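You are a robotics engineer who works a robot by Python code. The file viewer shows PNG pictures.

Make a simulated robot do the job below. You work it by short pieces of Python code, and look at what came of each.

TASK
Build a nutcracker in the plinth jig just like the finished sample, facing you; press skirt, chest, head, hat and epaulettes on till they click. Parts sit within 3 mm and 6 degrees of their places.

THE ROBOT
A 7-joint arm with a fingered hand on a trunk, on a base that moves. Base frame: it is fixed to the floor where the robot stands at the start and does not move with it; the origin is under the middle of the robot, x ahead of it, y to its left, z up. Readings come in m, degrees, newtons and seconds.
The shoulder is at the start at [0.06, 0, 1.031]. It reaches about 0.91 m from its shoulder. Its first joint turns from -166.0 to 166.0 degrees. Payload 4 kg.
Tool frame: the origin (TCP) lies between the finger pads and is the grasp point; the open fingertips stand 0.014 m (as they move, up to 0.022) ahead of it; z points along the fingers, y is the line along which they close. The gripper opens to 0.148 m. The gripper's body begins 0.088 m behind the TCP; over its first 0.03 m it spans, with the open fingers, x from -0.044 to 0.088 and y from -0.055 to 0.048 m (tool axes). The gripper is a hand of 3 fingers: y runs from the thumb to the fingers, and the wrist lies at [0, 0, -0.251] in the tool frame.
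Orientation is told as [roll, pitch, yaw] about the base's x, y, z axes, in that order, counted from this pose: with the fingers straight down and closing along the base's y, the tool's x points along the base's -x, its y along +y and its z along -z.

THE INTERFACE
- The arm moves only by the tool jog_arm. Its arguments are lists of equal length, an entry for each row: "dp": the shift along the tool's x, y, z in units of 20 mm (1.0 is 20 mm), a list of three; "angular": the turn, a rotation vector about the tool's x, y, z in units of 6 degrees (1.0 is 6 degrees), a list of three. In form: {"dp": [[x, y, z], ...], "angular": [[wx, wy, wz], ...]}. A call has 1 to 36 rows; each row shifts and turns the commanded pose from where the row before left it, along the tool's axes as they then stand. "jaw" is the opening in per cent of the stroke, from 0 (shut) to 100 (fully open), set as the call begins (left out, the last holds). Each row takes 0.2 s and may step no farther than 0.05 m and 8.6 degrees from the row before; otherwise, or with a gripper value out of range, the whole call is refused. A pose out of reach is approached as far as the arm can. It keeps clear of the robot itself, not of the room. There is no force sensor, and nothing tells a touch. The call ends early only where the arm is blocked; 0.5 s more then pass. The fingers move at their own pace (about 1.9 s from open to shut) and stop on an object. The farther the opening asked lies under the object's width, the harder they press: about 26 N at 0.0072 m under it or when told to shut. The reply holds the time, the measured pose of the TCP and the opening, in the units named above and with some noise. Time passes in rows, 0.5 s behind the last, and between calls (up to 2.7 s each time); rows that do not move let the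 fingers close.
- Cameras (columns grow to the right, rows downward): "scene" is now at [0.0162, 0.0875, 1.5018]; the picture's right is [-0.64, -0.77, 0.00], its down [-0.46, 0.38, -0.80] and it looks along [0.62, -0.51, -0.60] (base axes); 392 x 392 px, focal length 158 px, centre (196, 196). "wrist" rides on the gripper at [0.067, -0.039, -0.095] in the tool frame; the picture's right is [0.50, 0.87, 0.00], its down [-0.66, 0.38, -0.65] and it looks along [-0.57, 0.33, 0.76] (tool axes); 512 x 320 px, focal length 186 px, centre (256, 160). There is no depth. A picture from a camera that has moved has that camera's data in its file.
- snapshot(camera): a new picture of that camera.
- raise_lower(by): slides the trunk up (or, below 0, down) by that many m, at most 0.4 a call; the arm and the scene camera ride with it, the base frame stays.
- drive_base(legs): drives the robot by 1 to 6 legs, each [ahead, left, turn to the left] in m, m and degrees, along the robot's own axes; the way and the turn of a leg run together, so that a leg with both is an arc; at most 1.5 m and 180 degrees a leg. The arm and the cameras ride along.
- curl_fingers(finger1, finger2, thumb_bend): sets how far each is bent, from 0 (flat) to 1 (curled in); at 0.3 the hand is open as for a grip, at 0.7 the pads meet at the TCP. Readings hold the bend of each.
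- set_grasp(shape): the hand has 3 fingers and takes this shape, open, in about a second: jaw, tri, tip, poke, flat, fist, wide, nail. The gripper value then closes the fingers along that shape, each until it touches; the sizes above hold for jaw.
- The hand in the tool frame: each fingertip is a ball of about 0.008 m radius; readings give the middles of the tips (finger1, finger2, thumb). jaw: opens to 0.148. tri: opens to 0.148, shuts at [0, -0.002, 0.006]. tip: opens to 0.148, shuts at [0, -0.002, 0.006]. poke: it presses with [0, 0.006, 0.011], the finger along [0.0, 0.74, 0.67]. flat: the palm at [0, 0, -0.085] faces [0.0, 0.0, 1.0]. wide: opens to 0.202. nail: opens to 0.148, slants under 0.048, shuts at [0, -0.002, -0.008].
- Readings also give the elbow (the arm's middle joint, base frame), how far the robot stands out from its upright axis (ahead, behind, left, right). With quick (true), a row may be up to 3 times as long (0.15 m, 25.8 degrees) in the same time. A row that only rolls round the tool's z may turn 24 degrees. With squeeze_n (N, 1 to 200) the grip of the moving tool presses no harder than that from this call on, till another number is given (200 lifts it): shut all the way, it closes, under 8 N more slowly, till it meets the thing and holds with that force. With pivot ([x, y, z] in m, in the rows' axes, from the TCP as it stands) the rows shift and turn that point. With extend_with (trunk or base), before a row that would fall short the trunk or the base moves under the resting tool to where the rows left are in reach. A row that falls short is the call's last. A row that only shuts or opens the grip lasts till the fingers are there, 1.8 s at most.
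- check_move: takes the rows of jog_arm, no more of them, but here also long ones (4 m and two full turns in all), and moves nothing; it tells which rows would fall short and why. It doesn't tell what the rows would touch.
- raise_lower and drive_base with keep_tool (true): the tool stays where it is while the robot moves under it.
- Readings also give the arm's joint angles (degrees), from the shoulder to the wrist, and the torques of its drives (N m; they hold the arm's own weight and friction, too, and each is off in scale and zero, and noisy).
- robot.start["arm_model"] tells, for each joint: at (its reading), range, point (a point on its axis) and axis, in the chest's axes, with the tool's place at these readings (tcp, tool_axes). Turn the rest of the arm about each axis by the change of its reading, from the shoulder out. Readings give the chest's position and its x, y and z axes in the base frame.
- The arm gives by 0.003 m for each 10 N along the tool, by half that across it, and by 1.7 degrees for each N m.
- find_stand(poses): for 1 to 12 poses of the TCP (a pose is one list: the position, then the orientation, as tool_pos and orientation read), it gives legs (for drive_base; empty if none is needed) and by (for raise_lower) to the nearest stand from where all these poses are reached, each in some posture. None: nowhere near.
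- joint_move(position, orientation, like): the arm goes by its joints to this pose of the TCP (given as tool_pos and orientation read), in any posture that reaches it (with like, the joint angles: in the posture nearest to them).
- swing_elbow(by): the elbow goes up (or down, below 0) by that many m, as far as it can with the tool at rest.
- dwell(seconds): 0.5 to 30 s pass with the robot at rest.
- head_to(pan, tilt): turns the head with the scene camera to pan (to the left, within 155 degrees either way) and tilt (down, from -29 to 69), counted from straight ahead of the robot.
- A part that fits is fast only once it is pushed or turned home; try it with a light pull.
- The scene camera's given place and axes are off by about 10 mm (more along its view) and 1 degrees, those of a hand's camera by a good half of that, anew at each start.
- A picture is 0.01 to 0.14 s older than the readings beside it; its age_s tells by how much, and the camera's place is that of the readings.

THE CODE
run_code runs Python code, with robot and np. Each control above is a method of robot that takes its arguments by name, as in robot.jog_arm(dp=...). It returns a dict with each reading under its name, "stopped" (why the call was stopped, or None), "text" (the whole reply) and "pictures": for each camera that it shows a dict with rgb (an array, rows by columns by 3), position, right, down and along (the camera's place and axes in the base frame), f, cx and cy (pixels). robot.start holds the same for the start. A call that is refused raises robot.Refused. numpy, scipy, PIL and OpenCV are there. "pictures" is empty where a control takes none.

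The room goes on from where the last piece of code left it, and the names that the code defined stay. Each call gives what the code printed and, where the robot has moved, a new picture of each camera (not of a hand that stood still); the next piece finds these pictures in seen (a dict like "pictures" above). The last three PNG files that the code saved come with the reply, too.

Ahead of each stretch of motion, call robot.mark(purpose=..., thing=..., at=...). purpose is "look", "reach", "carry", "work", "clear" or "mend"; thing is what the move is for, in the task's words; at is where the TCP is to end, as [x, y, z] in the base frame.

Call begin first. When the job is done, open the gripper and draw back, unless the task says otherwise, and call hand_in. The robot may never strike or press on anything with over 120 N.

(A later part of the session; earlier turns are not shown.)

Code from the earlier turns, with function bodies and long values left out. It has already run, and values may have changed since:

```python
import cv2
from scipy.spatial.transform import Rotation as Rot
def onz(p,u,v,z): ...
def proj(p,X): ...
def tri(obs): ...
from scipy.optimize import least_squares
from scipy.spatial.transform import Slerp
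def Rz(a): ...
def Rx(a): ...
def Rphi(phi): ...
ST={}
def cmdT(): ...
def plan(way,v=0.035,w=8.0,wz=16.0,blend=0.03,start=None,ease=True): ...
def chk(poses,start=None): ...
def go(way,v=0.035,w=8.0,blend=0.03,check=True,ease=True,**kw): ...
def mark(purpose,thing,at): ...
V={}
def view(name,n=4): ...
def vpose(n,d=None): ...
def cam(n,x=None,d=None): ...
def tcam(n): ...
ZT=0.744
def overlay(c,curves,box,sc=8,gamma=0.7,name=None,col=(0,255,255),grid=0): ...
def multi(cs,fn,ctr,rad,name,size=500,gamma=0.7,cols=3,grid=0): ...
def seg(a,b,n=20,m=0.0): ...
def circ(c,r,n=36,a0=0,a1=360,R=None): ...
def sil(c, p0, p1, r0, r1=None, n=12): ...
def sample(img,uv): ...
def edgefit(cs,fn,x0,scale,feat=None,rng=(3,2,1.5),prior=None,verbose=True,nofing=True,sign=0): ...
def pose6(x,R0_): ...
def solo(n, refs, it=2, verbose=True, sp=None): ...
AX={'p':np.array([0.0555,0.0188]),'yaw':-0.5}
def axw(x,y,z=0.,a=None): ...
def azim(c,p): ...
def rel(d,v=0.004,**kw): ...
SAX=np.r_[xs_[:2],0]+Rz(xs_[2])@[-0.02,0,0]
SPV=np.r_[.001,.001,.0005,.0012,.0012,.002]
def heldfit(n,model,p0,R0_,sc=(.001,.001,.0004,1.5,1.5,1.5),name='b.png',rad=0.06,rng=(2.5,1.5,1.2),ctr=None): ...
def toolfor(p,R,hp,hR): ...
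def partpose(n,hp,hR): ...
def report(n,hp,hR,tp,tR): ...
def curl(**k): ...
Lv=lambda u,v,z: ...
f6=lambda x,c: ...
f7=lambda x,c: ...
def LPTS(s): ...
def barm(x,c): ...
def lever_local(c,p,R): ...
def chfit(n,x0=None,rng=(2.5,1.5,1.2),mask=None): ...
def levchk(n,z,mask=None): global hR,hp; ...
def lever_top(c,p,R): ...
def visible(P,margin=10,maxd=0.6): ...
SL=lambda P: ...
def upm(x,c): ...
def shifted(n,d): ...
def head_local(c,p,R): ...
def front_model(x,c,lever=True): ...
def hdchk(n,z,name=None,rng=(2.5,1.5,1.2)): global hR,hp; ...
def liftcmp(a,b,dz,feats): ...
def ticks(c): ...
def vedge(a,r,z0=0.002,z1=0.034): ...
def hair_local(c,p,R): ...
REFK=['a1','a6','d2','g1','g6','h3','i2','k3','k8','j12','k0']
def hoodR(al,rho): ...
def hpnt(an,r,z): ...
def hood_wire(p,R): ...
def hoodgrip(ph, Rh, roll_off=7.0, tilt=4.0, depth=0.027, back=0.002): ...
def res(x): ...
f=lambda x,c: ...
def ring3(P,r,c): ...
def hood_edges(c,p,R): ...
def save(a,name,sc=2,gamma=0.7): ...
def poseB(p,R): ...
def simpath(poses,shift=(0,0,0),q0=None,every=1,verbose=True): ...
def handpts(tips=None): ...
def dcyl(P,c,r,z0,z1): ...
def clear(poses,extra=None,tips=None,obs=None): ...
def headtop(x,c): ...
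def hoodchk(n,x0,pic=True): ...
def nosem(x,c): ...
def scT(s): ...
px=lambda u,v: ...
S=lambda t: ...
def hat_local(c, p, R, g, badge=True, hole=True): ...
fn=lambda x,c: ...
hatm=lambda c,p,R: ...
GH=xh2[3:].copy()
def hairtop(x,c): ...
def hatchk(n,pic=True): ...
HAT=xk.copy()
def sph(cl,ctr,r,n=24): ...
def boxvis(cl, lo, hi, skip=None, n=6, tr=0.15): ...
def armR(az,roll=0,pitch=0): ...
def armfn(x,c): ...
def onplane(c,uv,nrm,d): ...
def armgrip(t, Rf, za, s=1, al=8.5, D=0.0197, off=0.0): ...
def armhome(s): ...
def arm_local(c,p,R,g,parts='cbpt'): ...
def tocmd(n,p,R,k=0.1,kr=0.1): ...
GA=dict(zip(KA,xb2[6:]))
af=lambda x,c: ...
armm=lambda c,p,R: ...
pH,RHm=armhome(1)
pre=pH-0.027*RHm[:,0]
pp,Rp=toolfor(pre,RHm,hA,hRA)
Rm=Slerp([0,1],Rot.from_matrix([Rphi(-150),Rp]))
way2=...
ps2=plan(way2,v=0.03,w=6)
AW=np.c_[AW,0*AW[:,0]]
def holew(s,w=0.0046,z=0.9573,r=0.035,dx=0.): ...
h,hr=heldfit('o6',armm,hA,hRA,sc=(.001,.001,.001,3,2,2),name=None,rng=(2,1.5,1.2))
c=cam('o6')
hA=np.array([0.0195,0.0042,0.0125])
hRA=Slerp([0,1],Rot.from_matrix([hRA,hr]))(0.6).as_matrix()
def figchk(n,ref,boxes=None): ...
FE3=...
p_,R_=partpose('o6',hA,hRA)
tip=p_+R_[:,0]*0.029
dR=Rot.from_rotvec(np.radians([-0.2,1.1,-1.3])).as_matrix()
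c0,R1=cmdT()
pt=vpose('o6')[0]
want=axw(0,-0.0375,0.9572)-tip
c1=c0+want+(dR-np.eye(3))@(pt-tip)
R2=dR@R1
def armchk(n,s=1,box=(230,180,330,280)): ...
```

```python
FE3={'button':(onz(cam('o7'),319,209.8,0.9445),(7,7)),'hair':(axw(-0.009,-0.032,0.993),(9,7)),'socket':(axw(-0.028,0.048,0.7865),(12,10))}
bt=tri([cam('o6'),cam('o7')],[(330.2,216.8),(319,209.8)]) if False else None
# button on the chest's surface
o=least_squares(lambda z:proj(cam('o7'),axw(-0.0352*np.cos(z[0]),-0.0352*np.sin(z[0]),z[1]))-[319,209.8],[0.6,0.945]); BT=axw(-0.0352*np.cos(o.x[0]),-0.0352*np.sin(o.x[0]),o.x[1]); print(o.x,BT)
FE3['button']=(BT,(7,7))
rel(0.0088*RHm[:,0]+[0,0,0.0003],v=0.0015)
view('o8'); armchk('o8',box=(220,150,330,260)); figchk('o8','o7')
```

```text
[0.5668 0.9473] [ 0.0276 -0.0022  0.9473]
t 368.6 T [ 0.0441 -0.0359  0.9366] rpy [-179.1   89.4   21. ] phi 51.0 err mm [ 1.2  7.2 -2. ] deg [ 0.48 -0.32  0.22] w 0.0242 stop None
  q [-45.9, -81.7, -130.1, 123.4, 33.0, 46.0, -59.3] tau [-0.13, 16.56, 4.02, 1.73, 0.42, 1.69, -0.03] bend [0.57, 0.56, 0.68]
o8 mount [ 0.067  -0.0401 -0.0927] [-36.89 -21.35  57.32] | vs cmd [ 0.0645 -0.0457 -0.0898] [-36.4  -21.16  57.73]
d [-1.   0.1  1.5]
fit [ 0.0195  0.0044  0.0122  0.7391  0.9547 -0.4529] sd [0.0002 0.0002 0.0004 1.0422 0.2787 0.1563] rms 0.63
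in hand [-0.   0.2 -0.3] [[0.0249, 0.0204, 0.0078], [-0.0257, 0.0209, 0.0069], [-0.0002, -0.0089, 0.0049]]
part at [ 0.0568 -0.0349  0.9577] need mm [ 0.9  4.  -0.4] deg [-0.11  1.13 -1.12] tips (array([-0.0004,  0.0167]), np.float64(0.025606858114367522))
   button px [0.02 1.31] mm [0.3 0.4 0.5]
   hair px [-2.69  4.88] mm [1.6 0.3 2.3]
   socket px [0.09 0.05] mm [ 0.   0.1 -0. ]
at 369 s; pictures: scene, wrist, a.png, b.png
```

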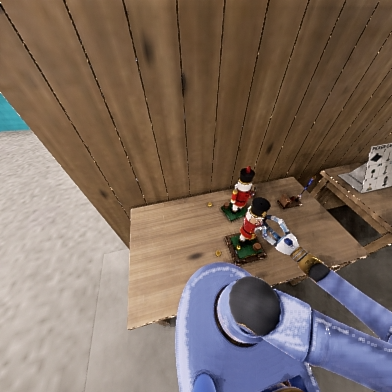

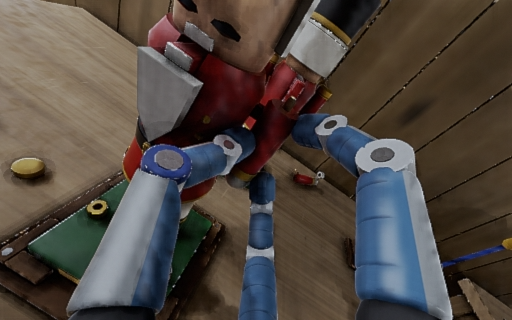

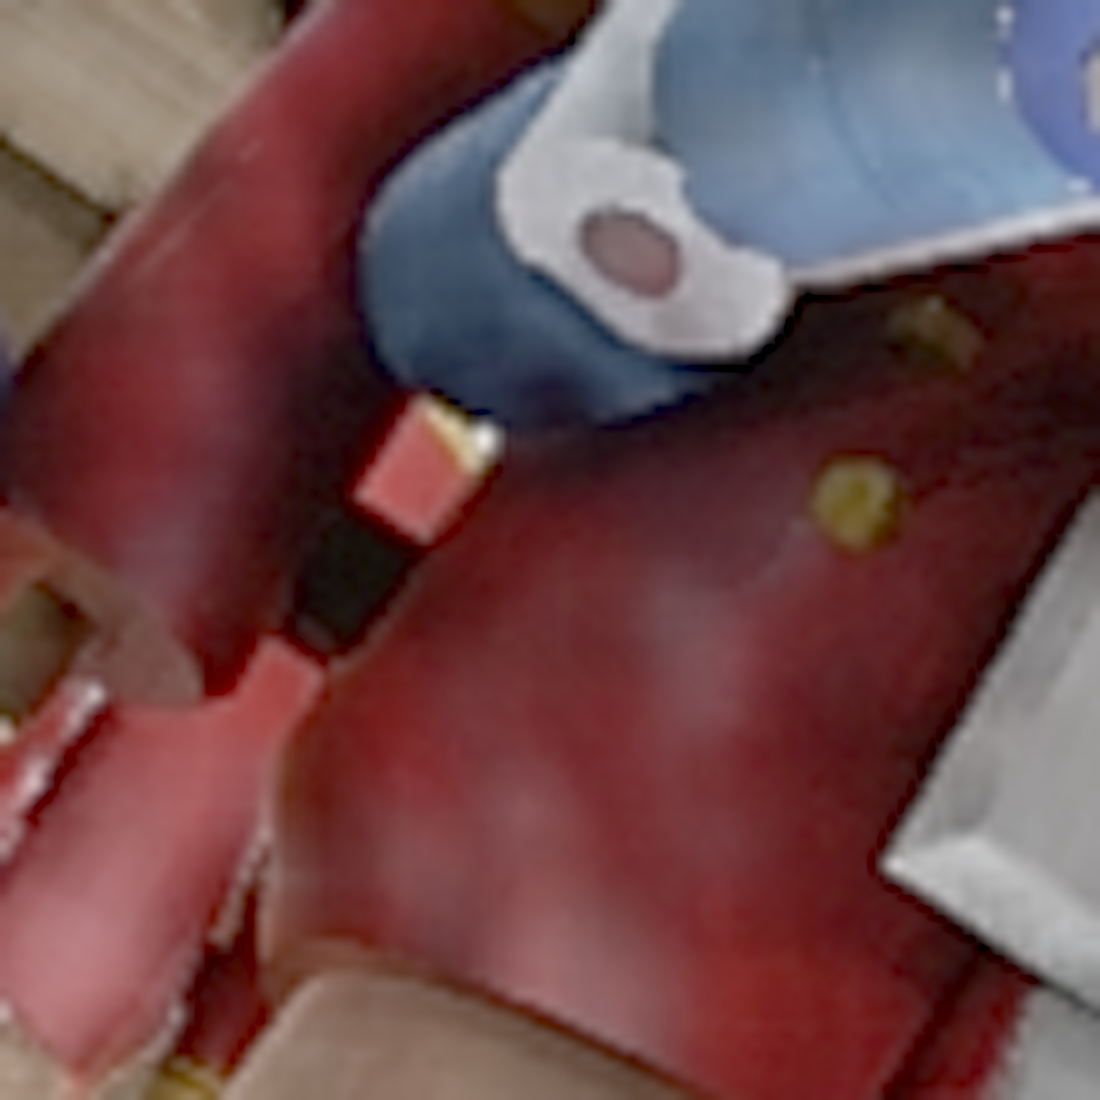

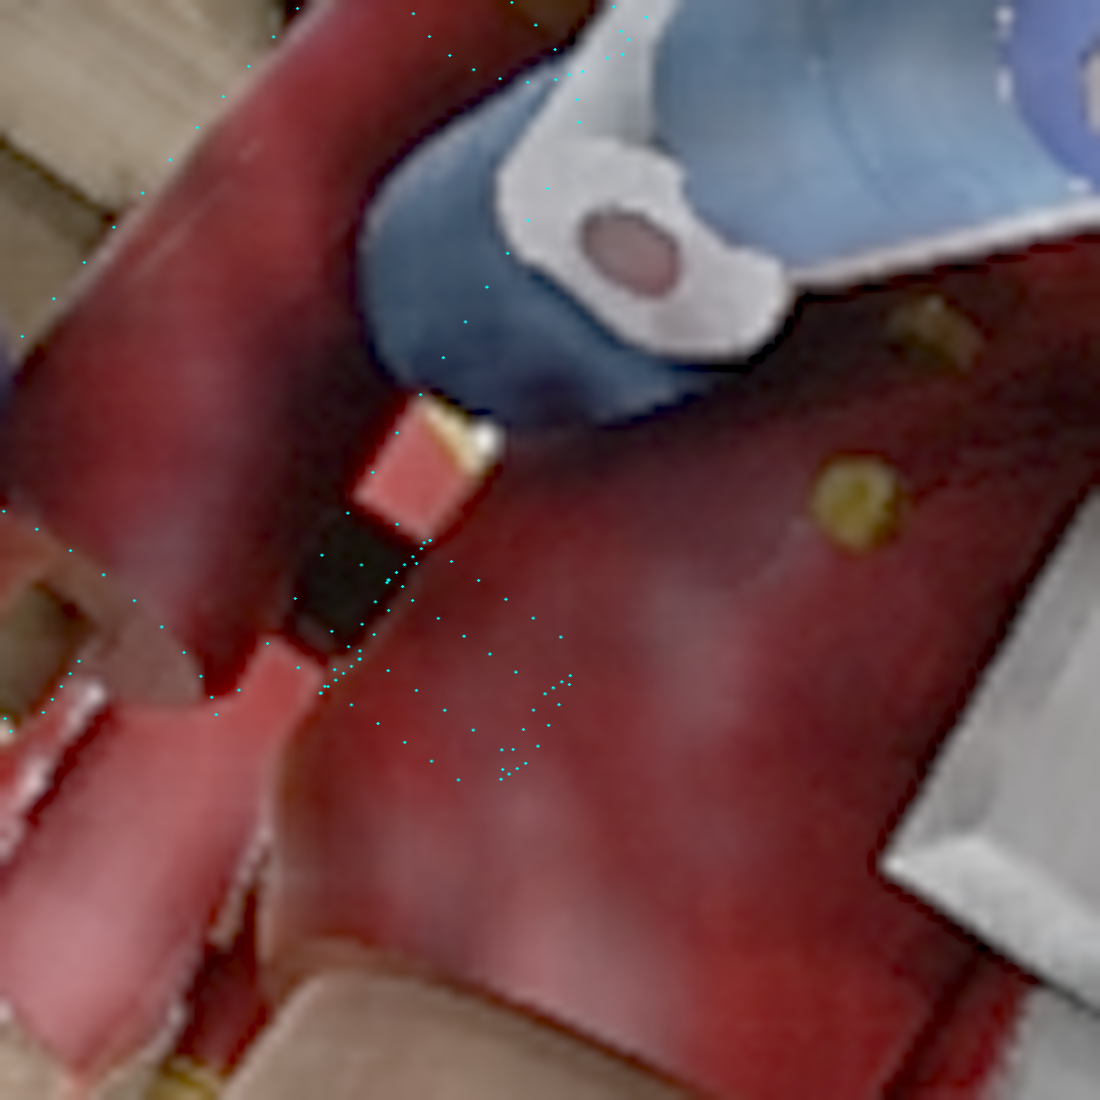

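```python
curl(finger1=0.51,finger2=0.51,thumb_bend=0.685)
view('o9'); h9,hr9=armchk('o9',box=(200,120,330,250)); figchk('o9','o7')
T=np.array(V['o9']['r']['fingertips']); print('tips in arm frame',np.round((T-h9)@hr9*1e3,1))
```

```text
t 369.9 T [ 0.0438 -0.0358  0.9367] rpy [-178.8   89.4   21.5] phi 51.5 err mm [ 0.8  7.4 -1.9] deg [ 0.48 -0.32  0.42] w 0.0339 stop None
  q [-45.8, -81.7, -130.1, 123.3, 32.9, 46.1, -59.3] tau [-0.33, 17.01, 4.13, 0.99, 0.61, 1.18, -0.01] bend [0.52, 0.52, 0.69]
  tips [[0.0347, 0.0249, 0.0075], [-0.034, 0.0249, 0.0074], [-0.0002, -0.0107, 0.0068]] R [42.7 42.1 10.7]
o9 mount [ 0.0668 -0.0399 -0.0924] [-37.04 -21.25  57.37] | vs cmd [ 0.0644 -0.0455 -0.0899] [-36.38 -21.16  57.74]
d [-0.9 -0.1  1.4]
fit [ 0.0189  0.0032  0.0123 -0.5911  1.0429 -0.2313] sd [0.0002 0.0001 0.0004 0.8585 0.2707 0.159 ] rms 0.8
in hand [-0.6 -1.  -0.2] [[0.0347, 0.0249, 0.0075], [-0.034, 0.0249, 0.0074], [-0.0002, -0.0107, 0.0068]]
part at [ 0.0564 -0.0337  0.9571] need mm [1.3 2.8 0.2] deg [-0.37  1.15  0.19] tips (array([0.0003, 0.0237]), np.float64(0.03437209728250012))
   button px [0.32 0.31] mm [0.  0.2 0. ]
   hair px [-2.6   4.61] mm [1.5 0.2 2.2]
   socket px [0.27 0.09] mm [-0.   0.3 -0.1]
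tips in arm frame [[-22.1  -2.9  15.8]
 [-22.2  -2.2 -52.9]
 [ 11.2  10.  -19.1]]
at 370 s; pictures: scene, wrist, a.png, b.png
```

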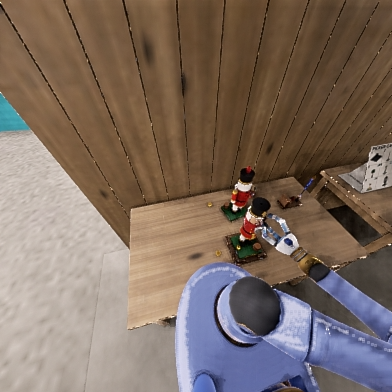

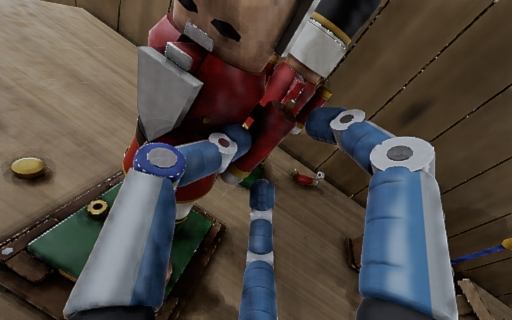

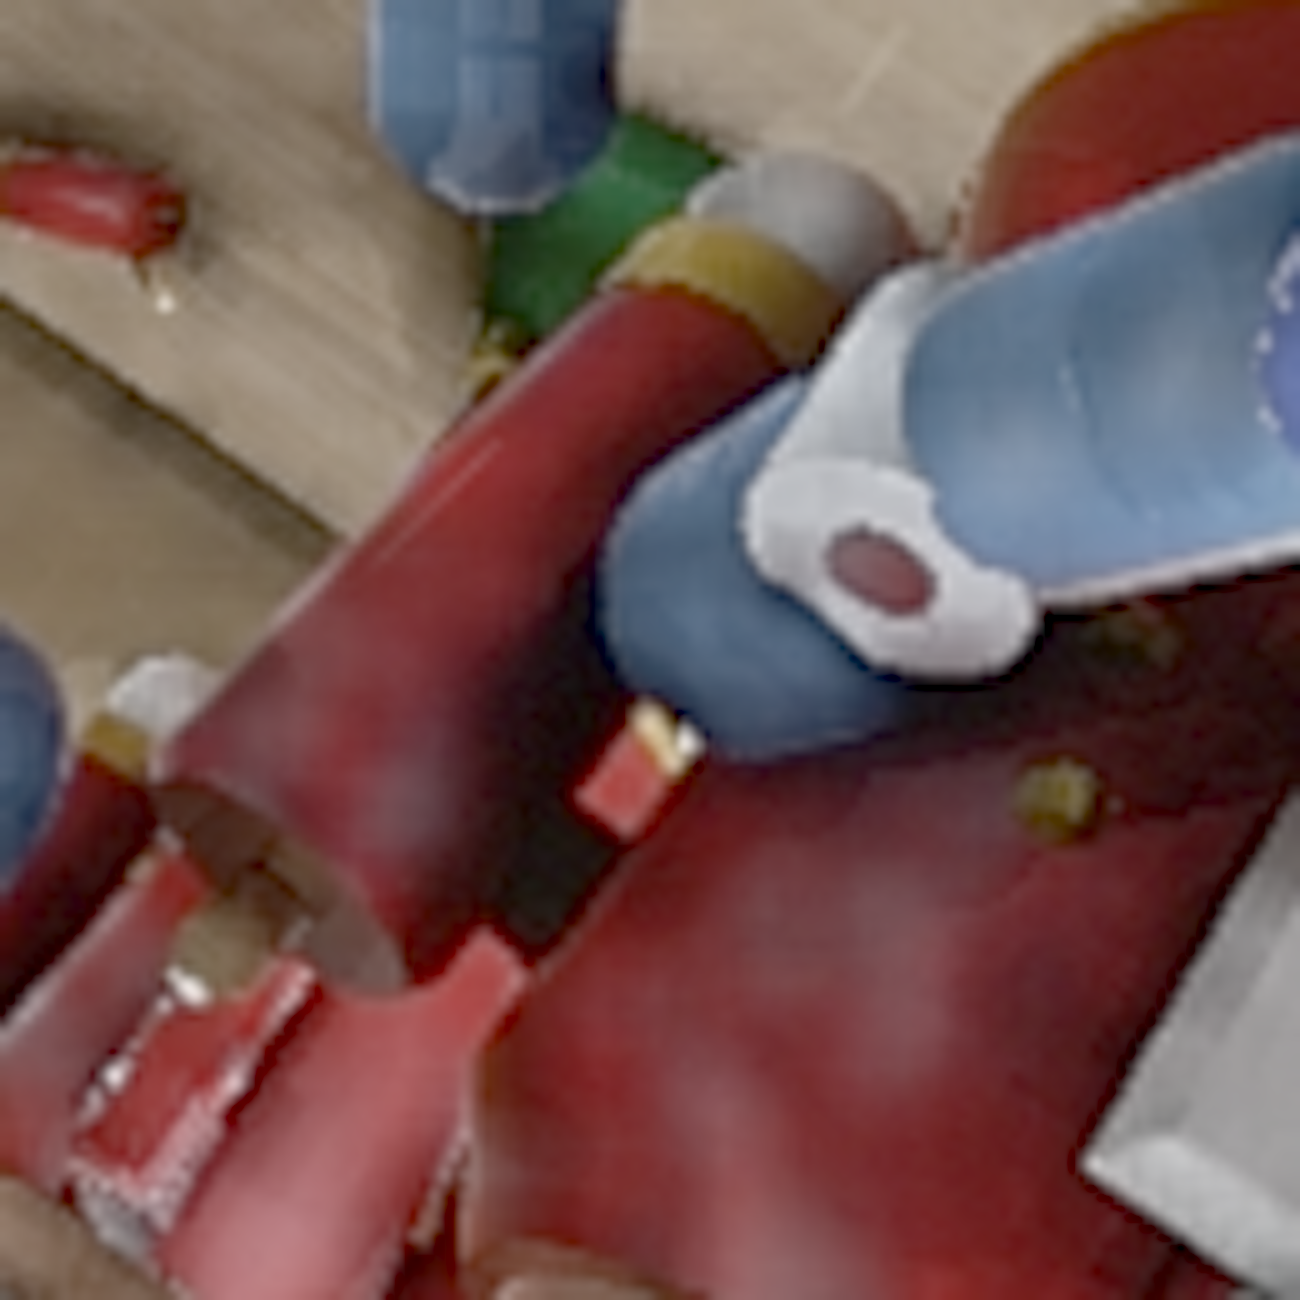

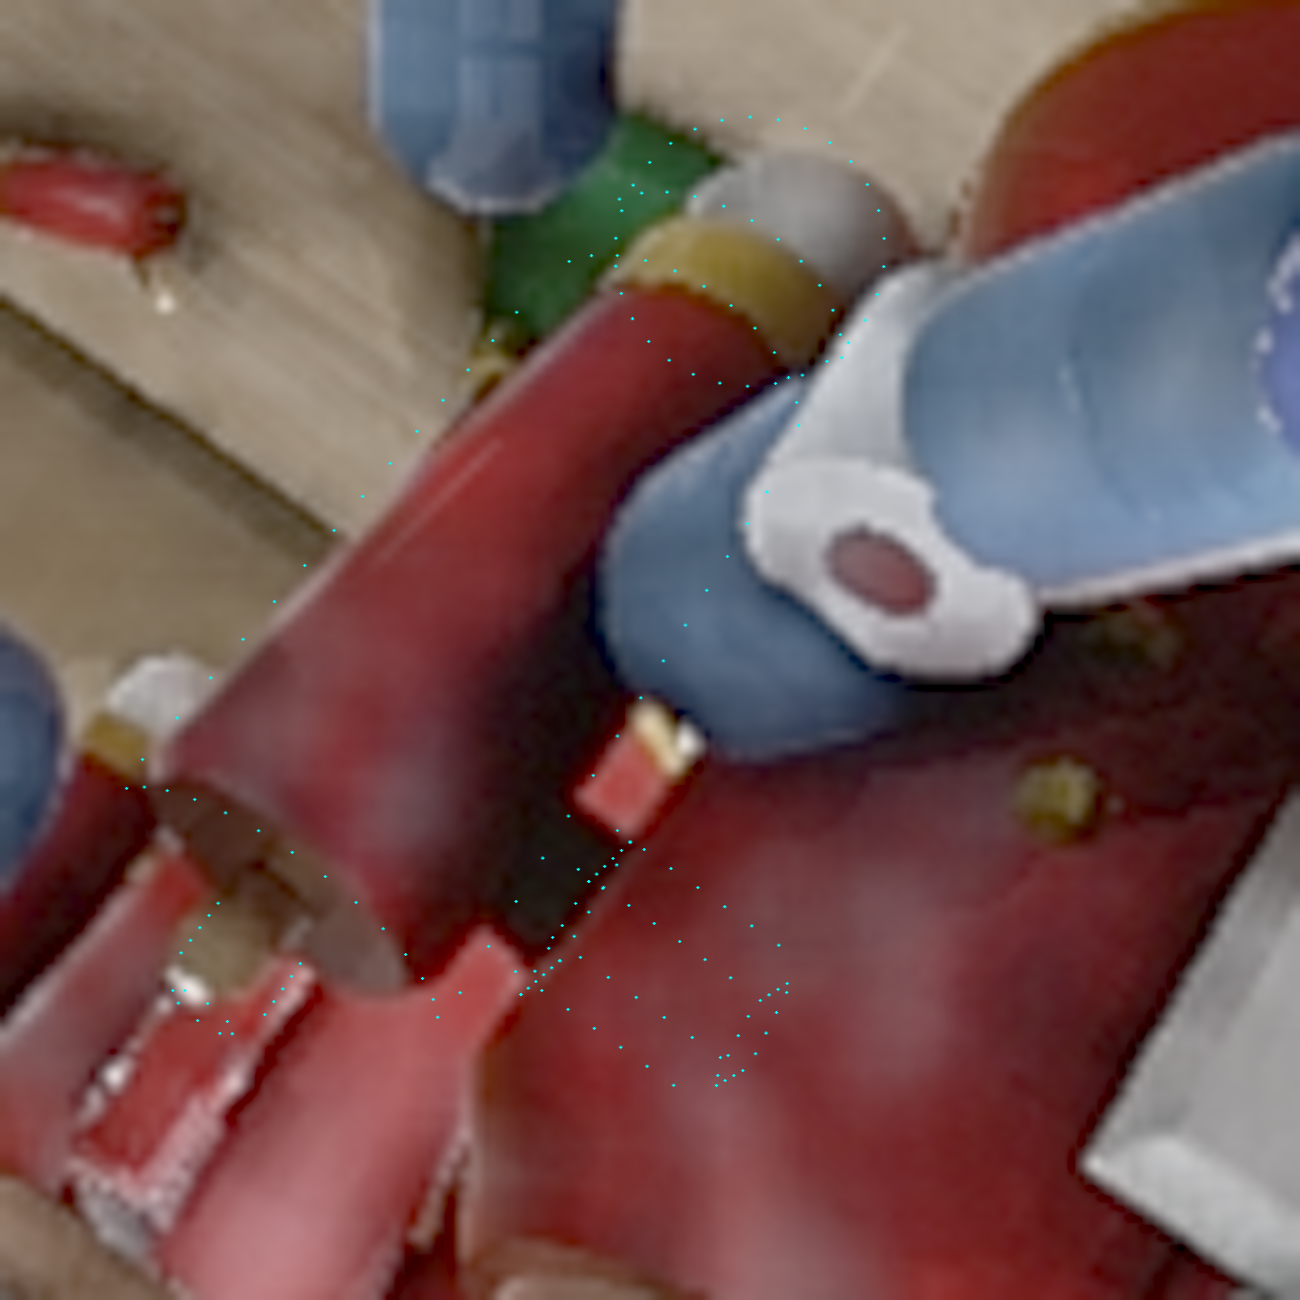

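```python
h9,hr9=heldfit('o9',armm,hA+[-0.0005,-0.001,0],Rz(4)@hRA,sc=(.001,.001,.001,3,3,4),name='a.png',rad=0.05,rng=(3,2,1.2),ctr=[0,0,0.01])
report('o9',h9,hr9,pH,RHm)
T=np.array(V['o9']['r']['fingertips']); pt,Rt=vpose('o9')
def pushpose(s,tilt,lat,front,za,tip):
    pH_,RH_=armhome(s); _,gR=armgrip(tilt,0.03,0,s=s); R=RH_@gR
    P=axw(-front,-s*lat,0.9573+za); return P-R@tip,R
pA,RA_=pushpose(1,34,0.0725,0.002,0.002,T[0]); pB_,_=pushpose(1,34,0.0645,0.002,0.003,T[0])
real=[(pt-0.007*Rt[:,2]+[0,-0.0005,0],Rt),(pA,RA_),(pB_,RA_)]
ps=plan(real,v=0.003,w=2,blend=0.001,start=(pt,Rt))
pa,Ra=partpose('o9',h9,hr9)
for p_,R_ in ps[::2]+[ps[-1]]:
    W=T@R_.T+p_; A=(W-pa)@Ra; print(np.round(A[0]*1e3,1),'D',np.round(np.linalg.norm(A[:,:2],axis=1)*1e3,1),'thumb r fig',round(np.linalg.norm(W[2,:2]-AX['p'])*1e3,1),'z',round(W[2,2],3))
wayp=[tocmd('o9',p_,R_,k=0,kr=0) for p_,R_ in real]; print(chk(plan(wayp,v=0.003,w=2,blend=0.001)))
```

```text
fit [ 0.0181  0.0031  0.0137 -0.2893  2.2448 -0.6461] sd [0.0002 0.0002 0.0004 1.4399 0.301  0.1782] rms 0.7
part at [ 0.0577 -0.0332  0.9563] need mm [0.  2.3 1. ] deg [-4.15  1.07 -0.23] tips (array([0.0003, 0.0237]), np.float64(0.03437209728250012))
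[-22.1   0.1  18.2] D [22.1 26.8 15.5] thumb r fig 42.0 z 0.938
[-24.2   5.   18. ] D [24.7 29.4 19.1] thumb r fig 45.8 z 0.938
[-23.7   4.2  14.4] D [24.1 28.9 20.3] thumb r fig 46.6 z 0.934
[-23.1   3.3  10.8] D [23.4 28.3 21.5] thumb r fig 47.4 z 0.93
[-22.4   2.5   7.1] D [22.6 27.6 22.7] thumb r fig 48.3 z 0.927
[-19.8   2.    4.8] D [19.9 25.1 24. ] thumb r fig 47.0 z 0.925
[-14.8   1.9   5. ] D [14.9 20.1 25.9] thumb r fig 42.7 z 0.925
[-13.9   1.9   5.1] D [14.  19.2 26.3] thumb r fig 41.9 z 0.925
every row is in reach
at 370 s; pictures: scene, wrist, a.png
```

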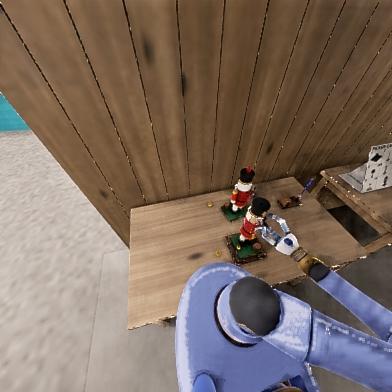

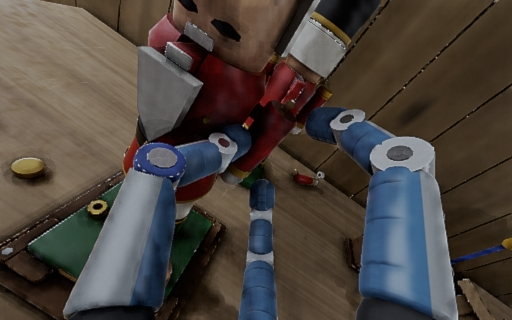

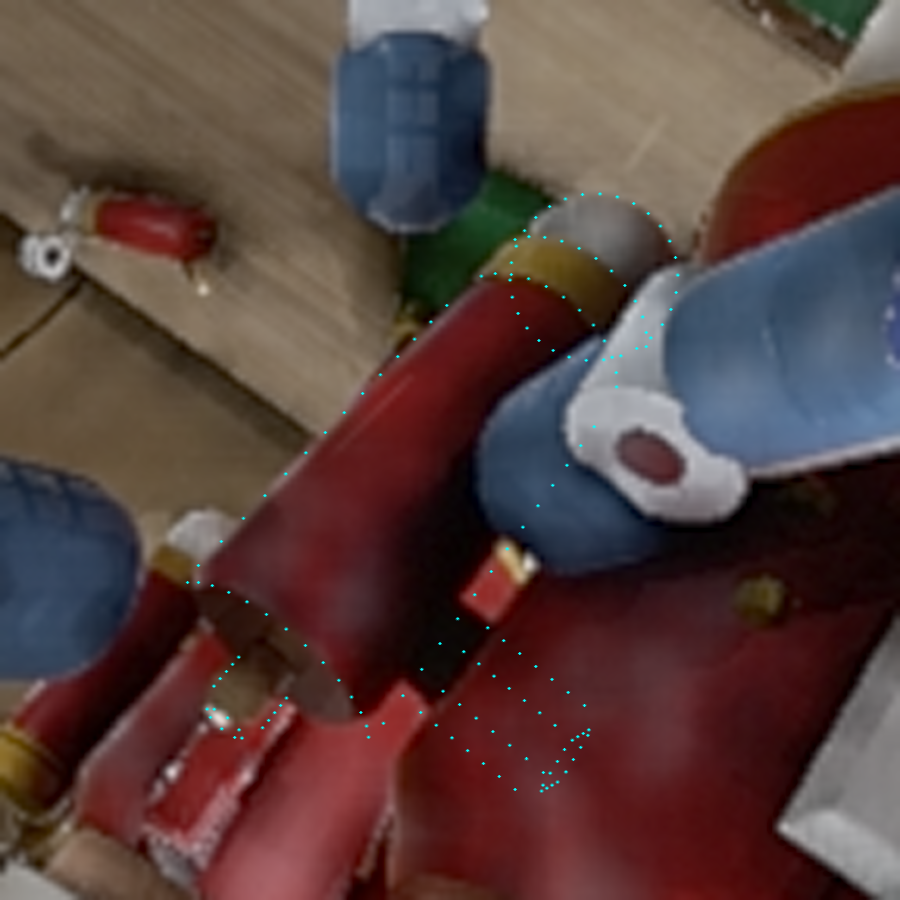

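```python
mark('work','plain arm',pB_)
wayp[1]=(wayp[1][0]-[0,0,0.001],wayp[1][1]); wayp[2]=(wayp[2][0]-[0,0,0.0005],wayp[2][1])
go(wayp,v=0.003,w=2,blend=0.001)
view('o10')
def armworld(n,p0,R0_,name='a.png',model=None,s=1):
    solo(n,REFK+['n5','n10','o6'],it=2,sp=SPV*3,verbose=False); print('d',np.round(V[n]['d'][:3]*1e3,1))
    c=cam(n); m=(lambda c,p,R:arm_local(c,p,R,GA,'cbt')) if model is None else model
    x=edgefit([c],lambda x,c:m(c,*pose6(x,R0_)),np.r_[p0,0,0,0],(.0007,.002,.0007,3,2,2),rng=(3,2,1.2)); p,R=pose6(x,R0_)
    multi([c],lambda c:m(c,p,R)+holew(s),p-[0,0,0.01],0.05,name,size=1000,gamma=0.55)
    pH_,RH_=armhome(s); print('off home mm',np.round((p-pH_)*1e3,1),'deg',np.round(np.degrees(Rot.from_matrix(R@RH_.T).as_rotvec()),1))
    pt,Rt=vpose(n); W=np.array(V[n]['r']['fingertips'])@Rt.T+pt; print('tips in arm frame',np.round((W-p)@R*1e3,1).tolist())
    return p,R
pa,Ra=armworld('o10',pH+[0,0.001,-0.0005],Rx(3)@RHm); figchk('o10','o8')
```

```text
t 373.4 T [ 0.0365 -0.0343  0.9234] rpy [-140.1   89.8   74.6] phi 104.6 err mm [ 1.9  5.2 -2.3] deg [ 0.71 -0.48  0.15] w 0.0349 stop None
  q [-55.5, -80.3, -132.7, 111.4, 24.5, 61.2, -51.3] tau [-0.66, 18.7, 4.0, 1.48, 0.27, 1.77, -0.07] bend [0.51, 0.51, 0.68]
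o10 mount [ 0.0673 -0.0394 -0.0936] [-36.96 -21.44  57.26] | vs cmd [ 0.064  -0.042  -0.0901] [-36.37 -20.92  57.75]
d [-0.9  1.5  1.5]
fit [ 0.0583 -0.0308  0.9564  2.7788 -0.815   0.033 ] sd [0.0005 0.0001 0.0002 0.1941 0.4134 1.9936] rms 0.71
off home mm [ 0.6  0.1 -0.9] deg [ 5.8 -0.8  0.1]
tips in arm frame [[-14.6, 5.2, 7.8], [-21.9, 6.5, -66.9], [8.4, 23.1, -32.2]]
   button px [4.15 4.26] mm [-0.4  3.4  0.4]
   hair px [4.84 8.82] mm [0.3 4.9 1.8]
   socket px [-1.41  0.4 ] mm [ 0.9 -0.8  1.1]
at 374 s; pictures: scene, wrist, a.png
```

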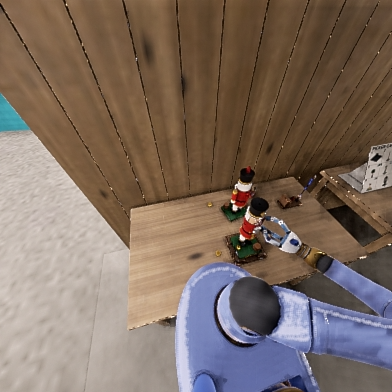

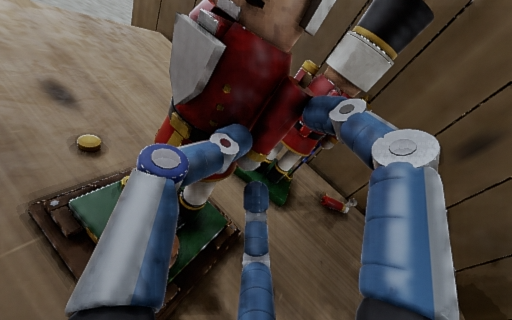

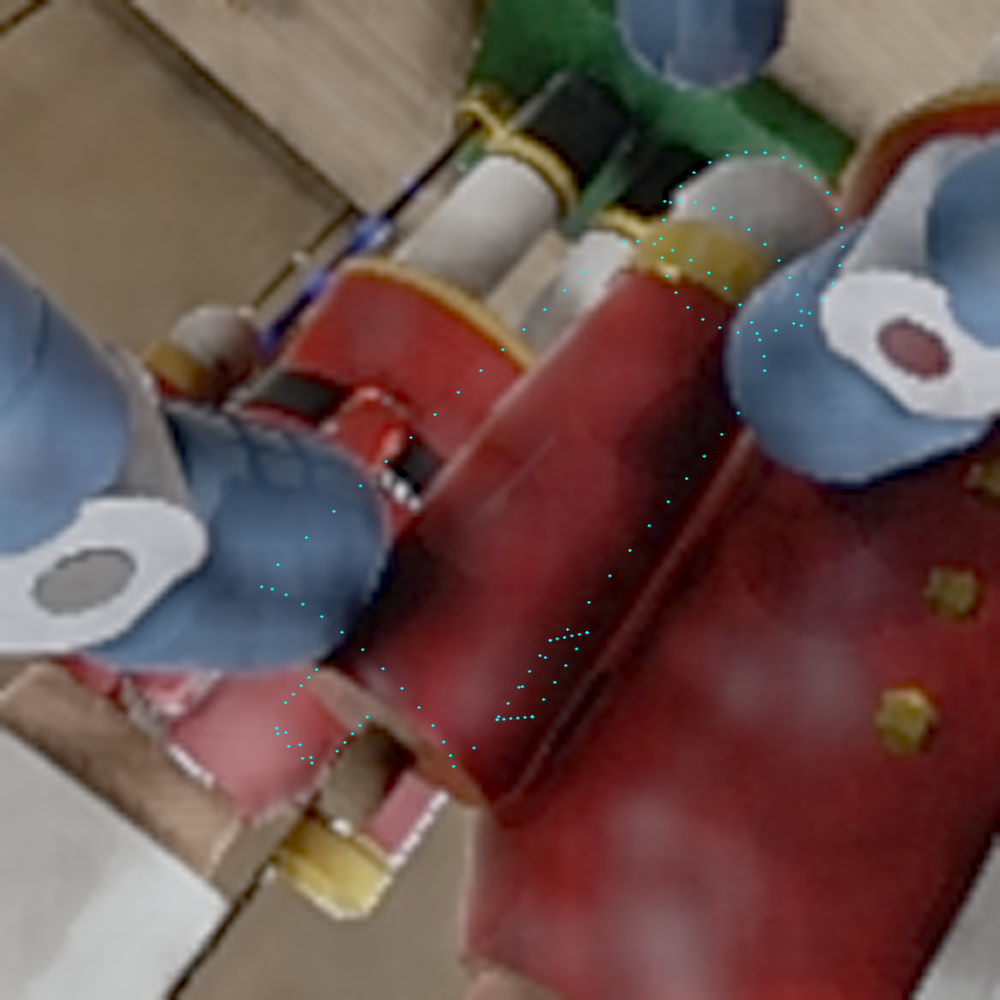

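```python
c0,R1=cmdT()
mark('clear','plain arm',c0+[-0.015,-0.022,0.012])
go([(c0+[0,-0.008,0],None),(c0+[-0.015,-0.022,0.012],None)],v=0.004,blend=0.002)
view('o11'); pa,Ra=armworld('o11',pH+[0,0.001,-0.0005],Rx(1)@RHm); figchk('o11','o8')
c=cam('o11'); overlay(c,front_model(np.r_[AX['p'],AX['yaw']],c)+[BT]+hat_local(c,HAT[:3],Rz(HAT[3]),GH),(180,60,512,320),4,name='b.png');
```

```text
code10:56: UserWarning: Gimbal lock detected. Setting third angle to zero since it is not possible to uniquely determine all angles.
  if not quiet: show()
code10:19: UserWarning: Gimbal lock detected. Setting third angle to zero since it is not possible to uniquely determine all angles.
  print('t',r['time_s'],'T',p,'rpy',np.round(R2ori(R),1),'phi',round(phiof(R),1),'err mm',np.round((p-c)*1e3,1),'deg',np.round(np.degrees(Rot.from_matrix(R@cR.T).as_rotvec()),2),'w',r['grip_width'],'stop',r['stopped'])
t 376.0 T [ 0.02   -0.0554  0.9352] rpy [145.  90.   0.] phi 30.0 err mm [ 0.4  6.1 -2.5] deg [ 0.52 -0.42  0.45] w 0.0355 stop None
  q [-54.9, -77.3, -132.8, 108.6, 25.2, 66.2, -49.8] tau [-0.12, 18.96, 3.86, -0.25, 0.65, 1.35, 0.01] bend [0.51, 0.51, 0.68]
o11 mount [ 0.0684 -0.0391 -0.0942] [-37.04 -21.38  57.37] | vs cmd [ 0.0651 -0.0429 -0.0915] [-36.27 -21.09  57.62]
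d [-0.7  1.   0.5]
fit [ 0.0579 -0.0301  0.9566  1.2485 -0.8705  0.1164] sd [0.0005 0.0002 0.0002 0.2009 0.4452 1.9974] rms 0.58
off home mm [ 0.2  0.7 -0.7] deg [ 2.2 -0.9  0.1]
tips in arm frame [[-37.3, 21.4, 20.2], [-39.6, 22.7, -55.7], [-11.4, 39.4, -19.4]]
   button px [-0.39  0.  ] mm [ 0.1 -0.2  0.1]
   hair px [0.19 0.1 ] mm [-0.   0.1 -0. ]
   socket px [-1.63  0.97] mm [ 1.4 -0.6  1.8]
at 376 s; pictures: scene, wrist, a.png, b.png
```

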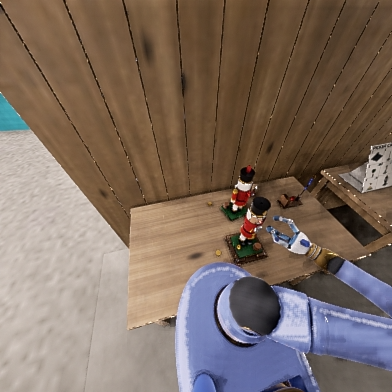

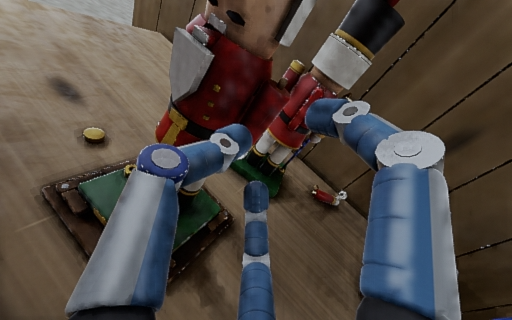

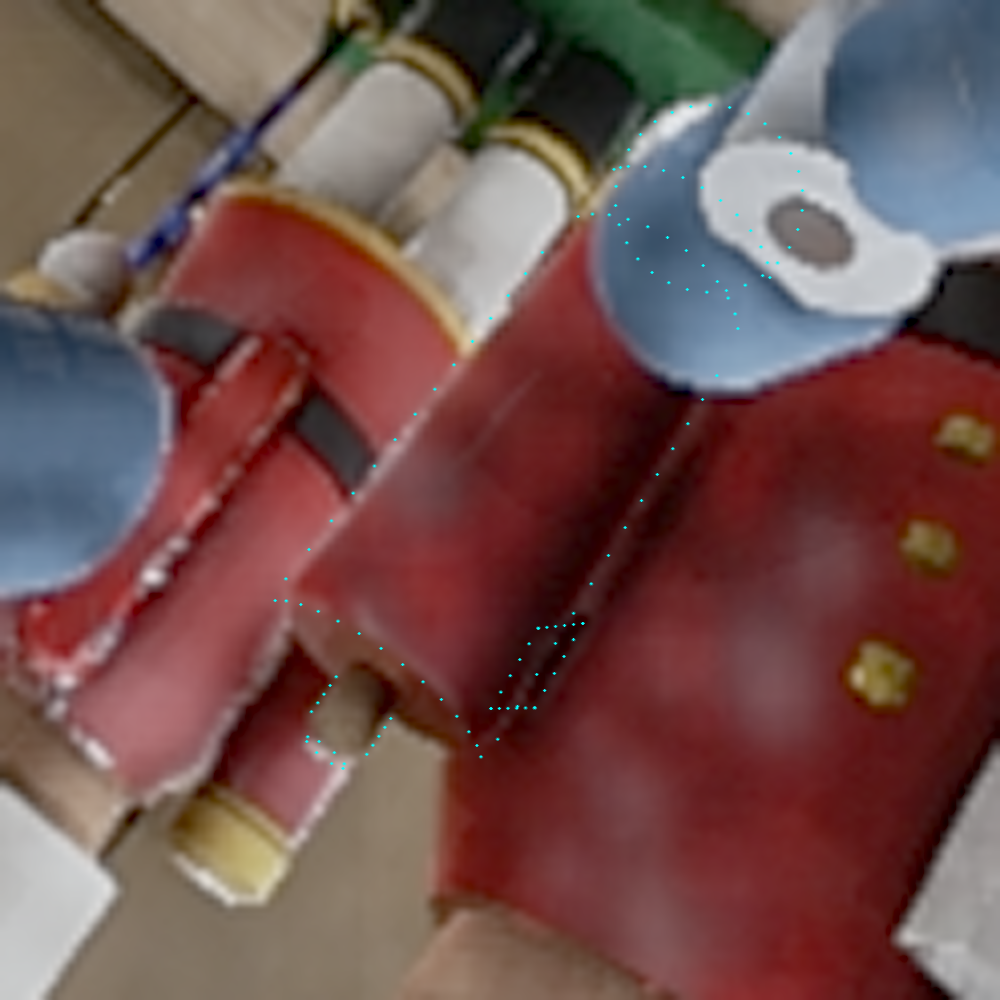

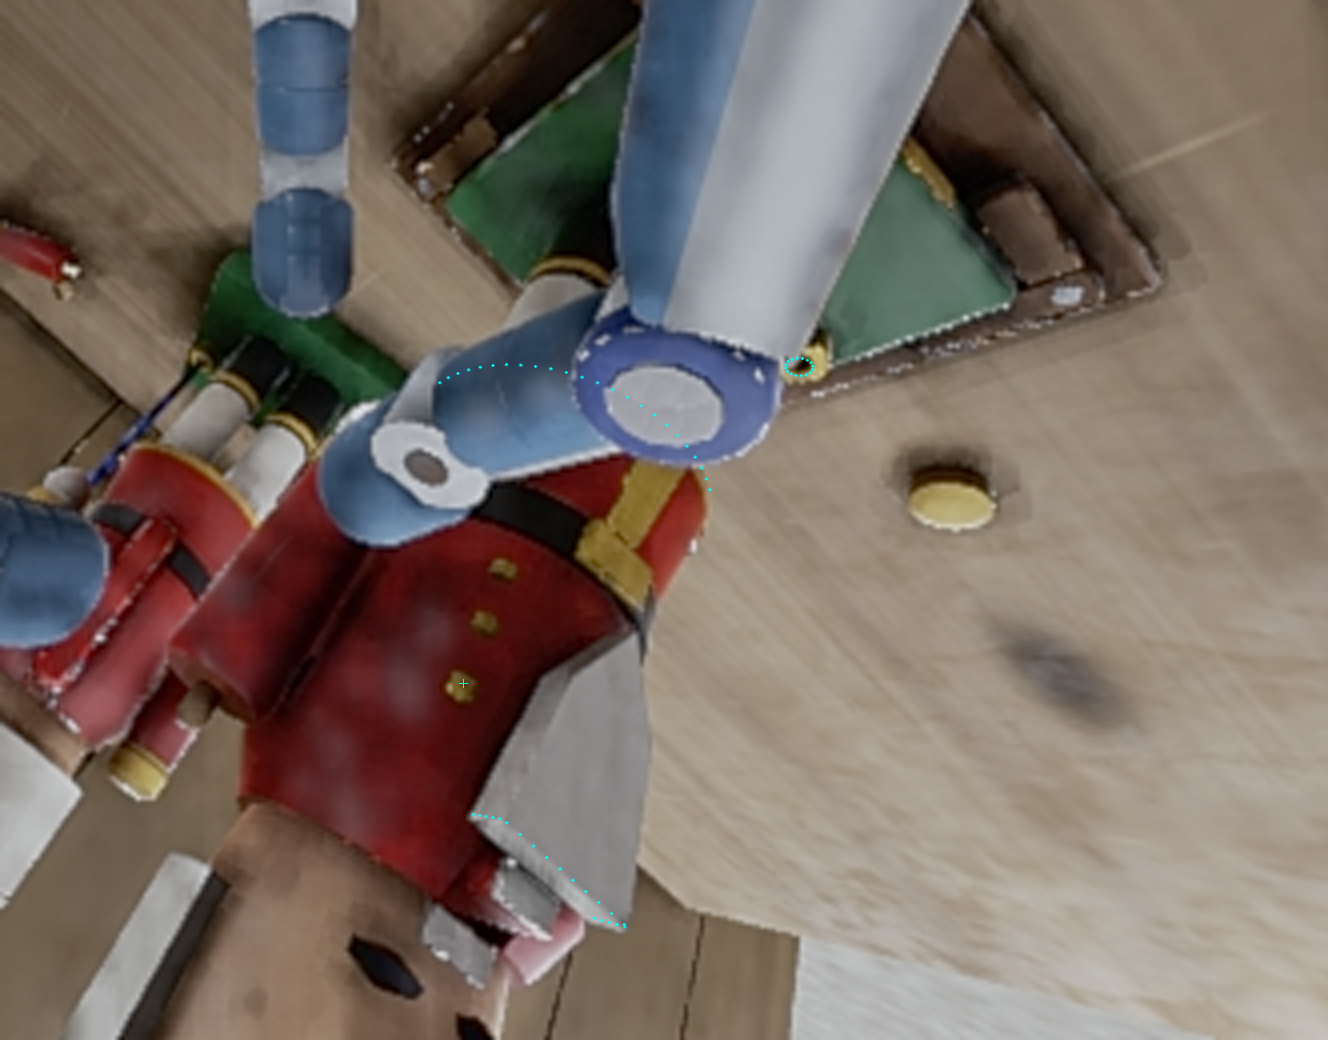

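```python
ARM1=(pa.copy(),Ra.copy())
E1=np.array([0.037,0.165,ZT+0.006]); L_=visible(E1); print(L_[:20])
multi([n for z,n in L_][:12],None,E1,0.025,'a.png',size=350,gamma=0.7,cols=4)
Es=np.array([0.238,0.024,0.978]); L_=visible(Es); print(L_[:20])
multi([n for z,n in L_][:12],None,Es,0.04,'b.png',size=350,gamma=0.6,cols=4)
```

```text
[(0.14, 'f2'), (0.158, 'g4'), (0.182, 'l8'), (0.185, 'g3'), (0.198, 'g1'), (0.208, 'd5'), (0.211, 'o7'), (0.212, 'o6'), (0.213, 'a11'), (0.213, 'o8'), (0.213, 'o9'), (0.214, 'a12'), (0.218, 'a10'), (0.221, 'a9'), (0.223, 'a8'), (0.233, 'l1'), (0.233, 'l2'), (0.234, 'f4'), (0.235, 'g0'), (0.247, 'a7')]
[(0.184, 'j11'), (0.193, 'j10'), (0.195, 'e3'), (0.196, 'c2'), (0.197, 'd3'), (0.2, 'd2'), (0.201, 'j9'), (0.216, 'h5'), (0.229, 'h4'), (0.235, 'h3'), (0.236, 'j8'), (0.25, 'l3'), (0.25, 'l4'), (0.255, 'o7'), (0.257, 'o8'), (0.257, 'o9'), (0.259, 'o6'), (0.264, 'o10'), (0.272, 'm6'), (0.272, 'm7')]
at 376 s; pictures: a.png, b.png
```

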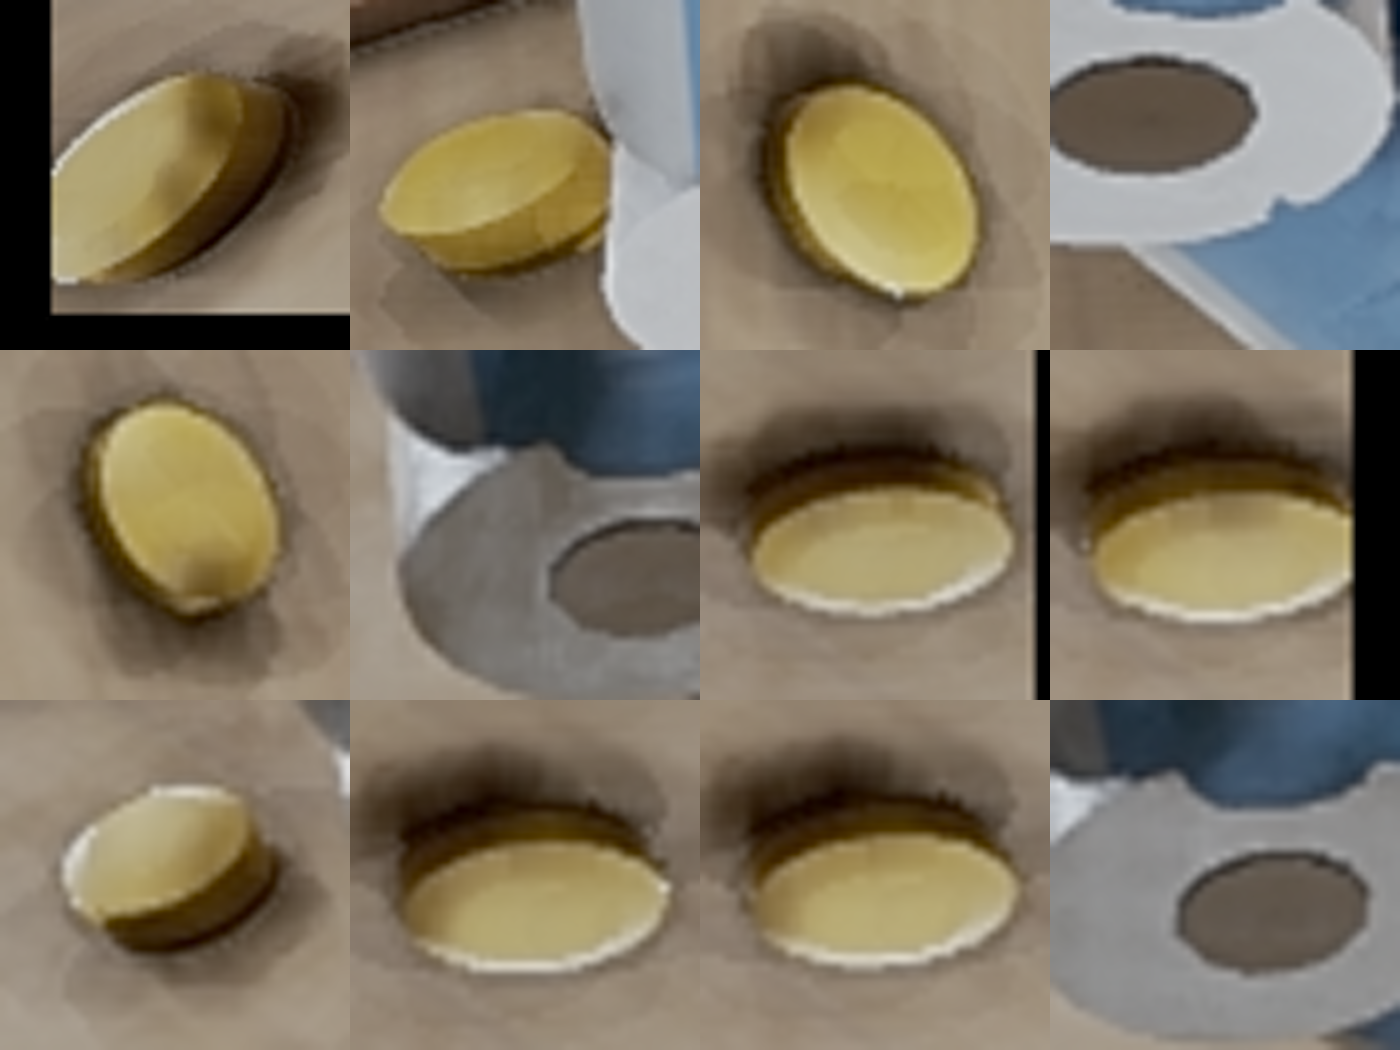

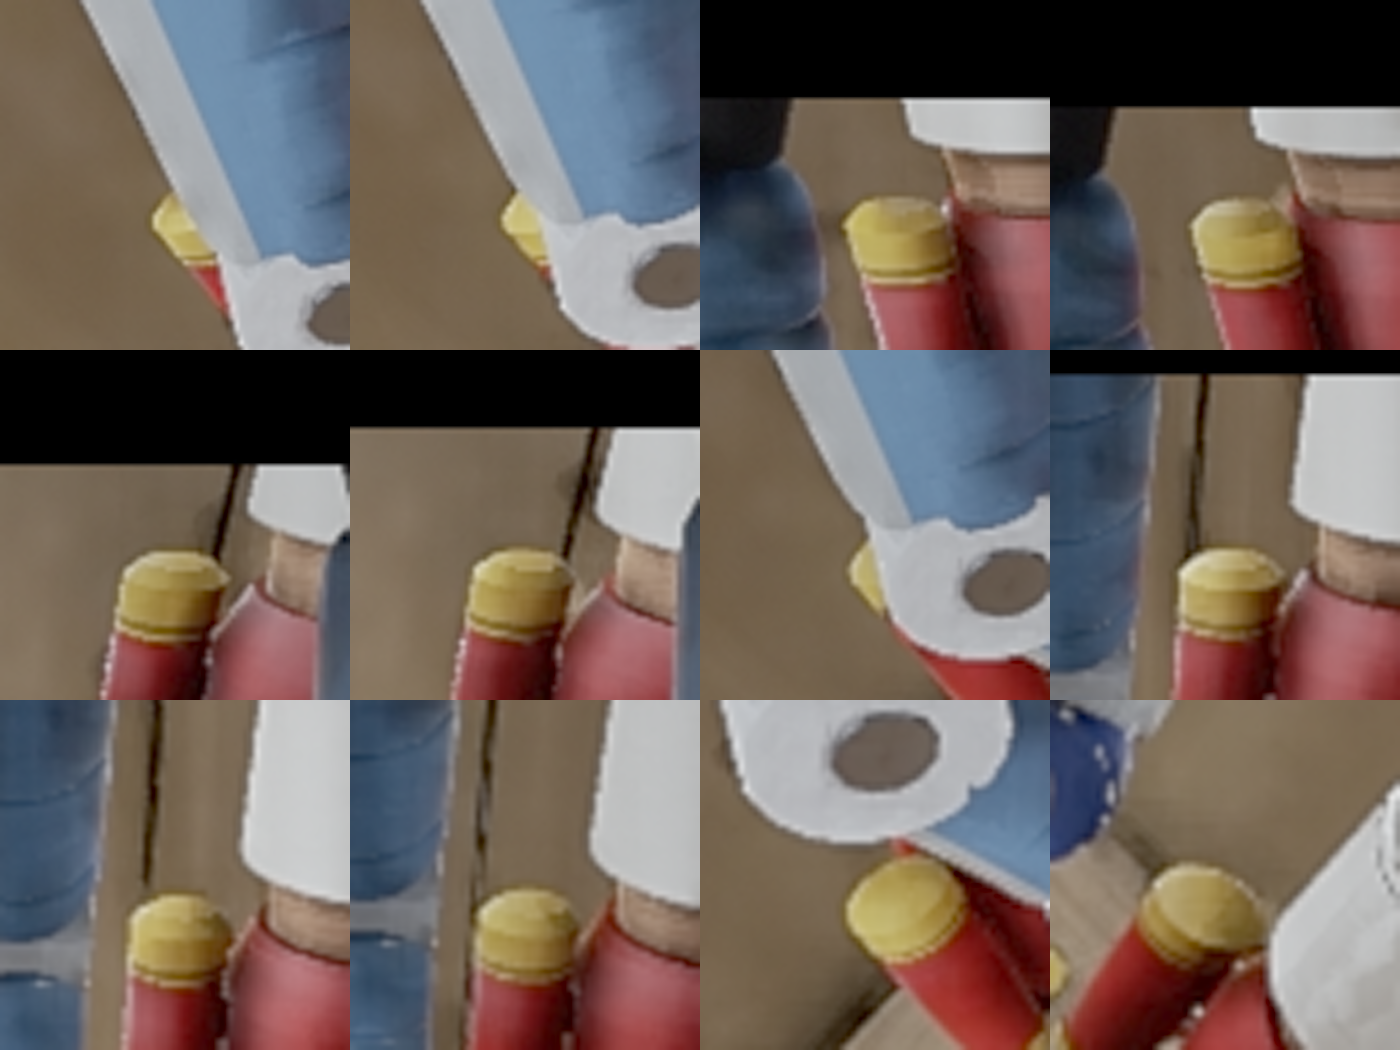

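```python
def ep_local(c,p,R,g,parts='tbs'):
    cl={'position':R.T@(c['position']-p)}; a=azim(cl,[0,0]); r1,h1_,r0,r2,h2_=g; out=[]
    if 't' in parts: out+=[circ([0,0,h1_],r1,40,0,351)]
    if 'n' in parts: out+=[circ([0,0,h1_],r1,24,a-100,a+100)]
    if 'b' in parts: out+=[circ([0,0,0],r0,16,a-65,a+65)]
    if 's' in parts: out+=sil(cl,[0,0,0.001],[0,0,h1_-0.001],r0,r1,n=5)
    if 'c' in parts: out+=[circ([0,0,h2_],r2,16,0,338)]
    return [q@R.T+p for q in out]
vs=['f2','g4','l8','g1','o7','a11','o11','n10']
fe=lambda x,c:ep_local(c,np.r_[x[:2],ZT],np.eye(3),x[2:],'nbs')
xe=edgefit(vs,fe,[0.037,0.165,0.0128,0.010,0.012,0.007,0.0135],[.002,.002,.001,.002,.001,.001,.001],rng=(3,2,1.2))
multi(vs,lambda c:ep_local(c,np.r_[xe[:2],ZT],np.eye(3),xe[2:],'tbsc'),E1,0.022,'a.png',size=380,gamma=0.7,cols=4)
vs2=['e3','c2','d3','d2','h3','h4','l3','o6']
fs=lambda x,c:ep_local(c,x[:3],np.eye(3),x[3:],'nbs')
xs=edgefit(vs2[:7],fs,np.r_[0.238,0.024,0.970,xe[2:]],[.002,.002,.002,.001,.002,.001,.001,.001],rng=(3,2,1.2))
multi(vs2,lambda c:ep_local(c,xs[:3],np.eye(3),xs[3:],'tbsc'),xs[:3]+[0,0,0.006],0.022,'b.png',size=380,gamma=0.7,cols=4)
print(np.linalg.norm(xs[:2]-SAX[:2]))
```

```text
fit [0.0386 0.167  0.0122 0.0098 0.0118 0.007  0.0135] sd [0.     0.0001 0.0001 0.0001 0.0001 0.001  0.001 ] rms 0.56
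fit [0.2366 0.0222 0.9686 0.0098 0.0091 0.011  0.007  0.0135] sd [0.0003 0.0001 0.0001 0.0001 0.0002 0.0001 0.001  0.001 ] rms 0.51
0.047651070281074195
at 376 s; pictures: a.png, b.png
```

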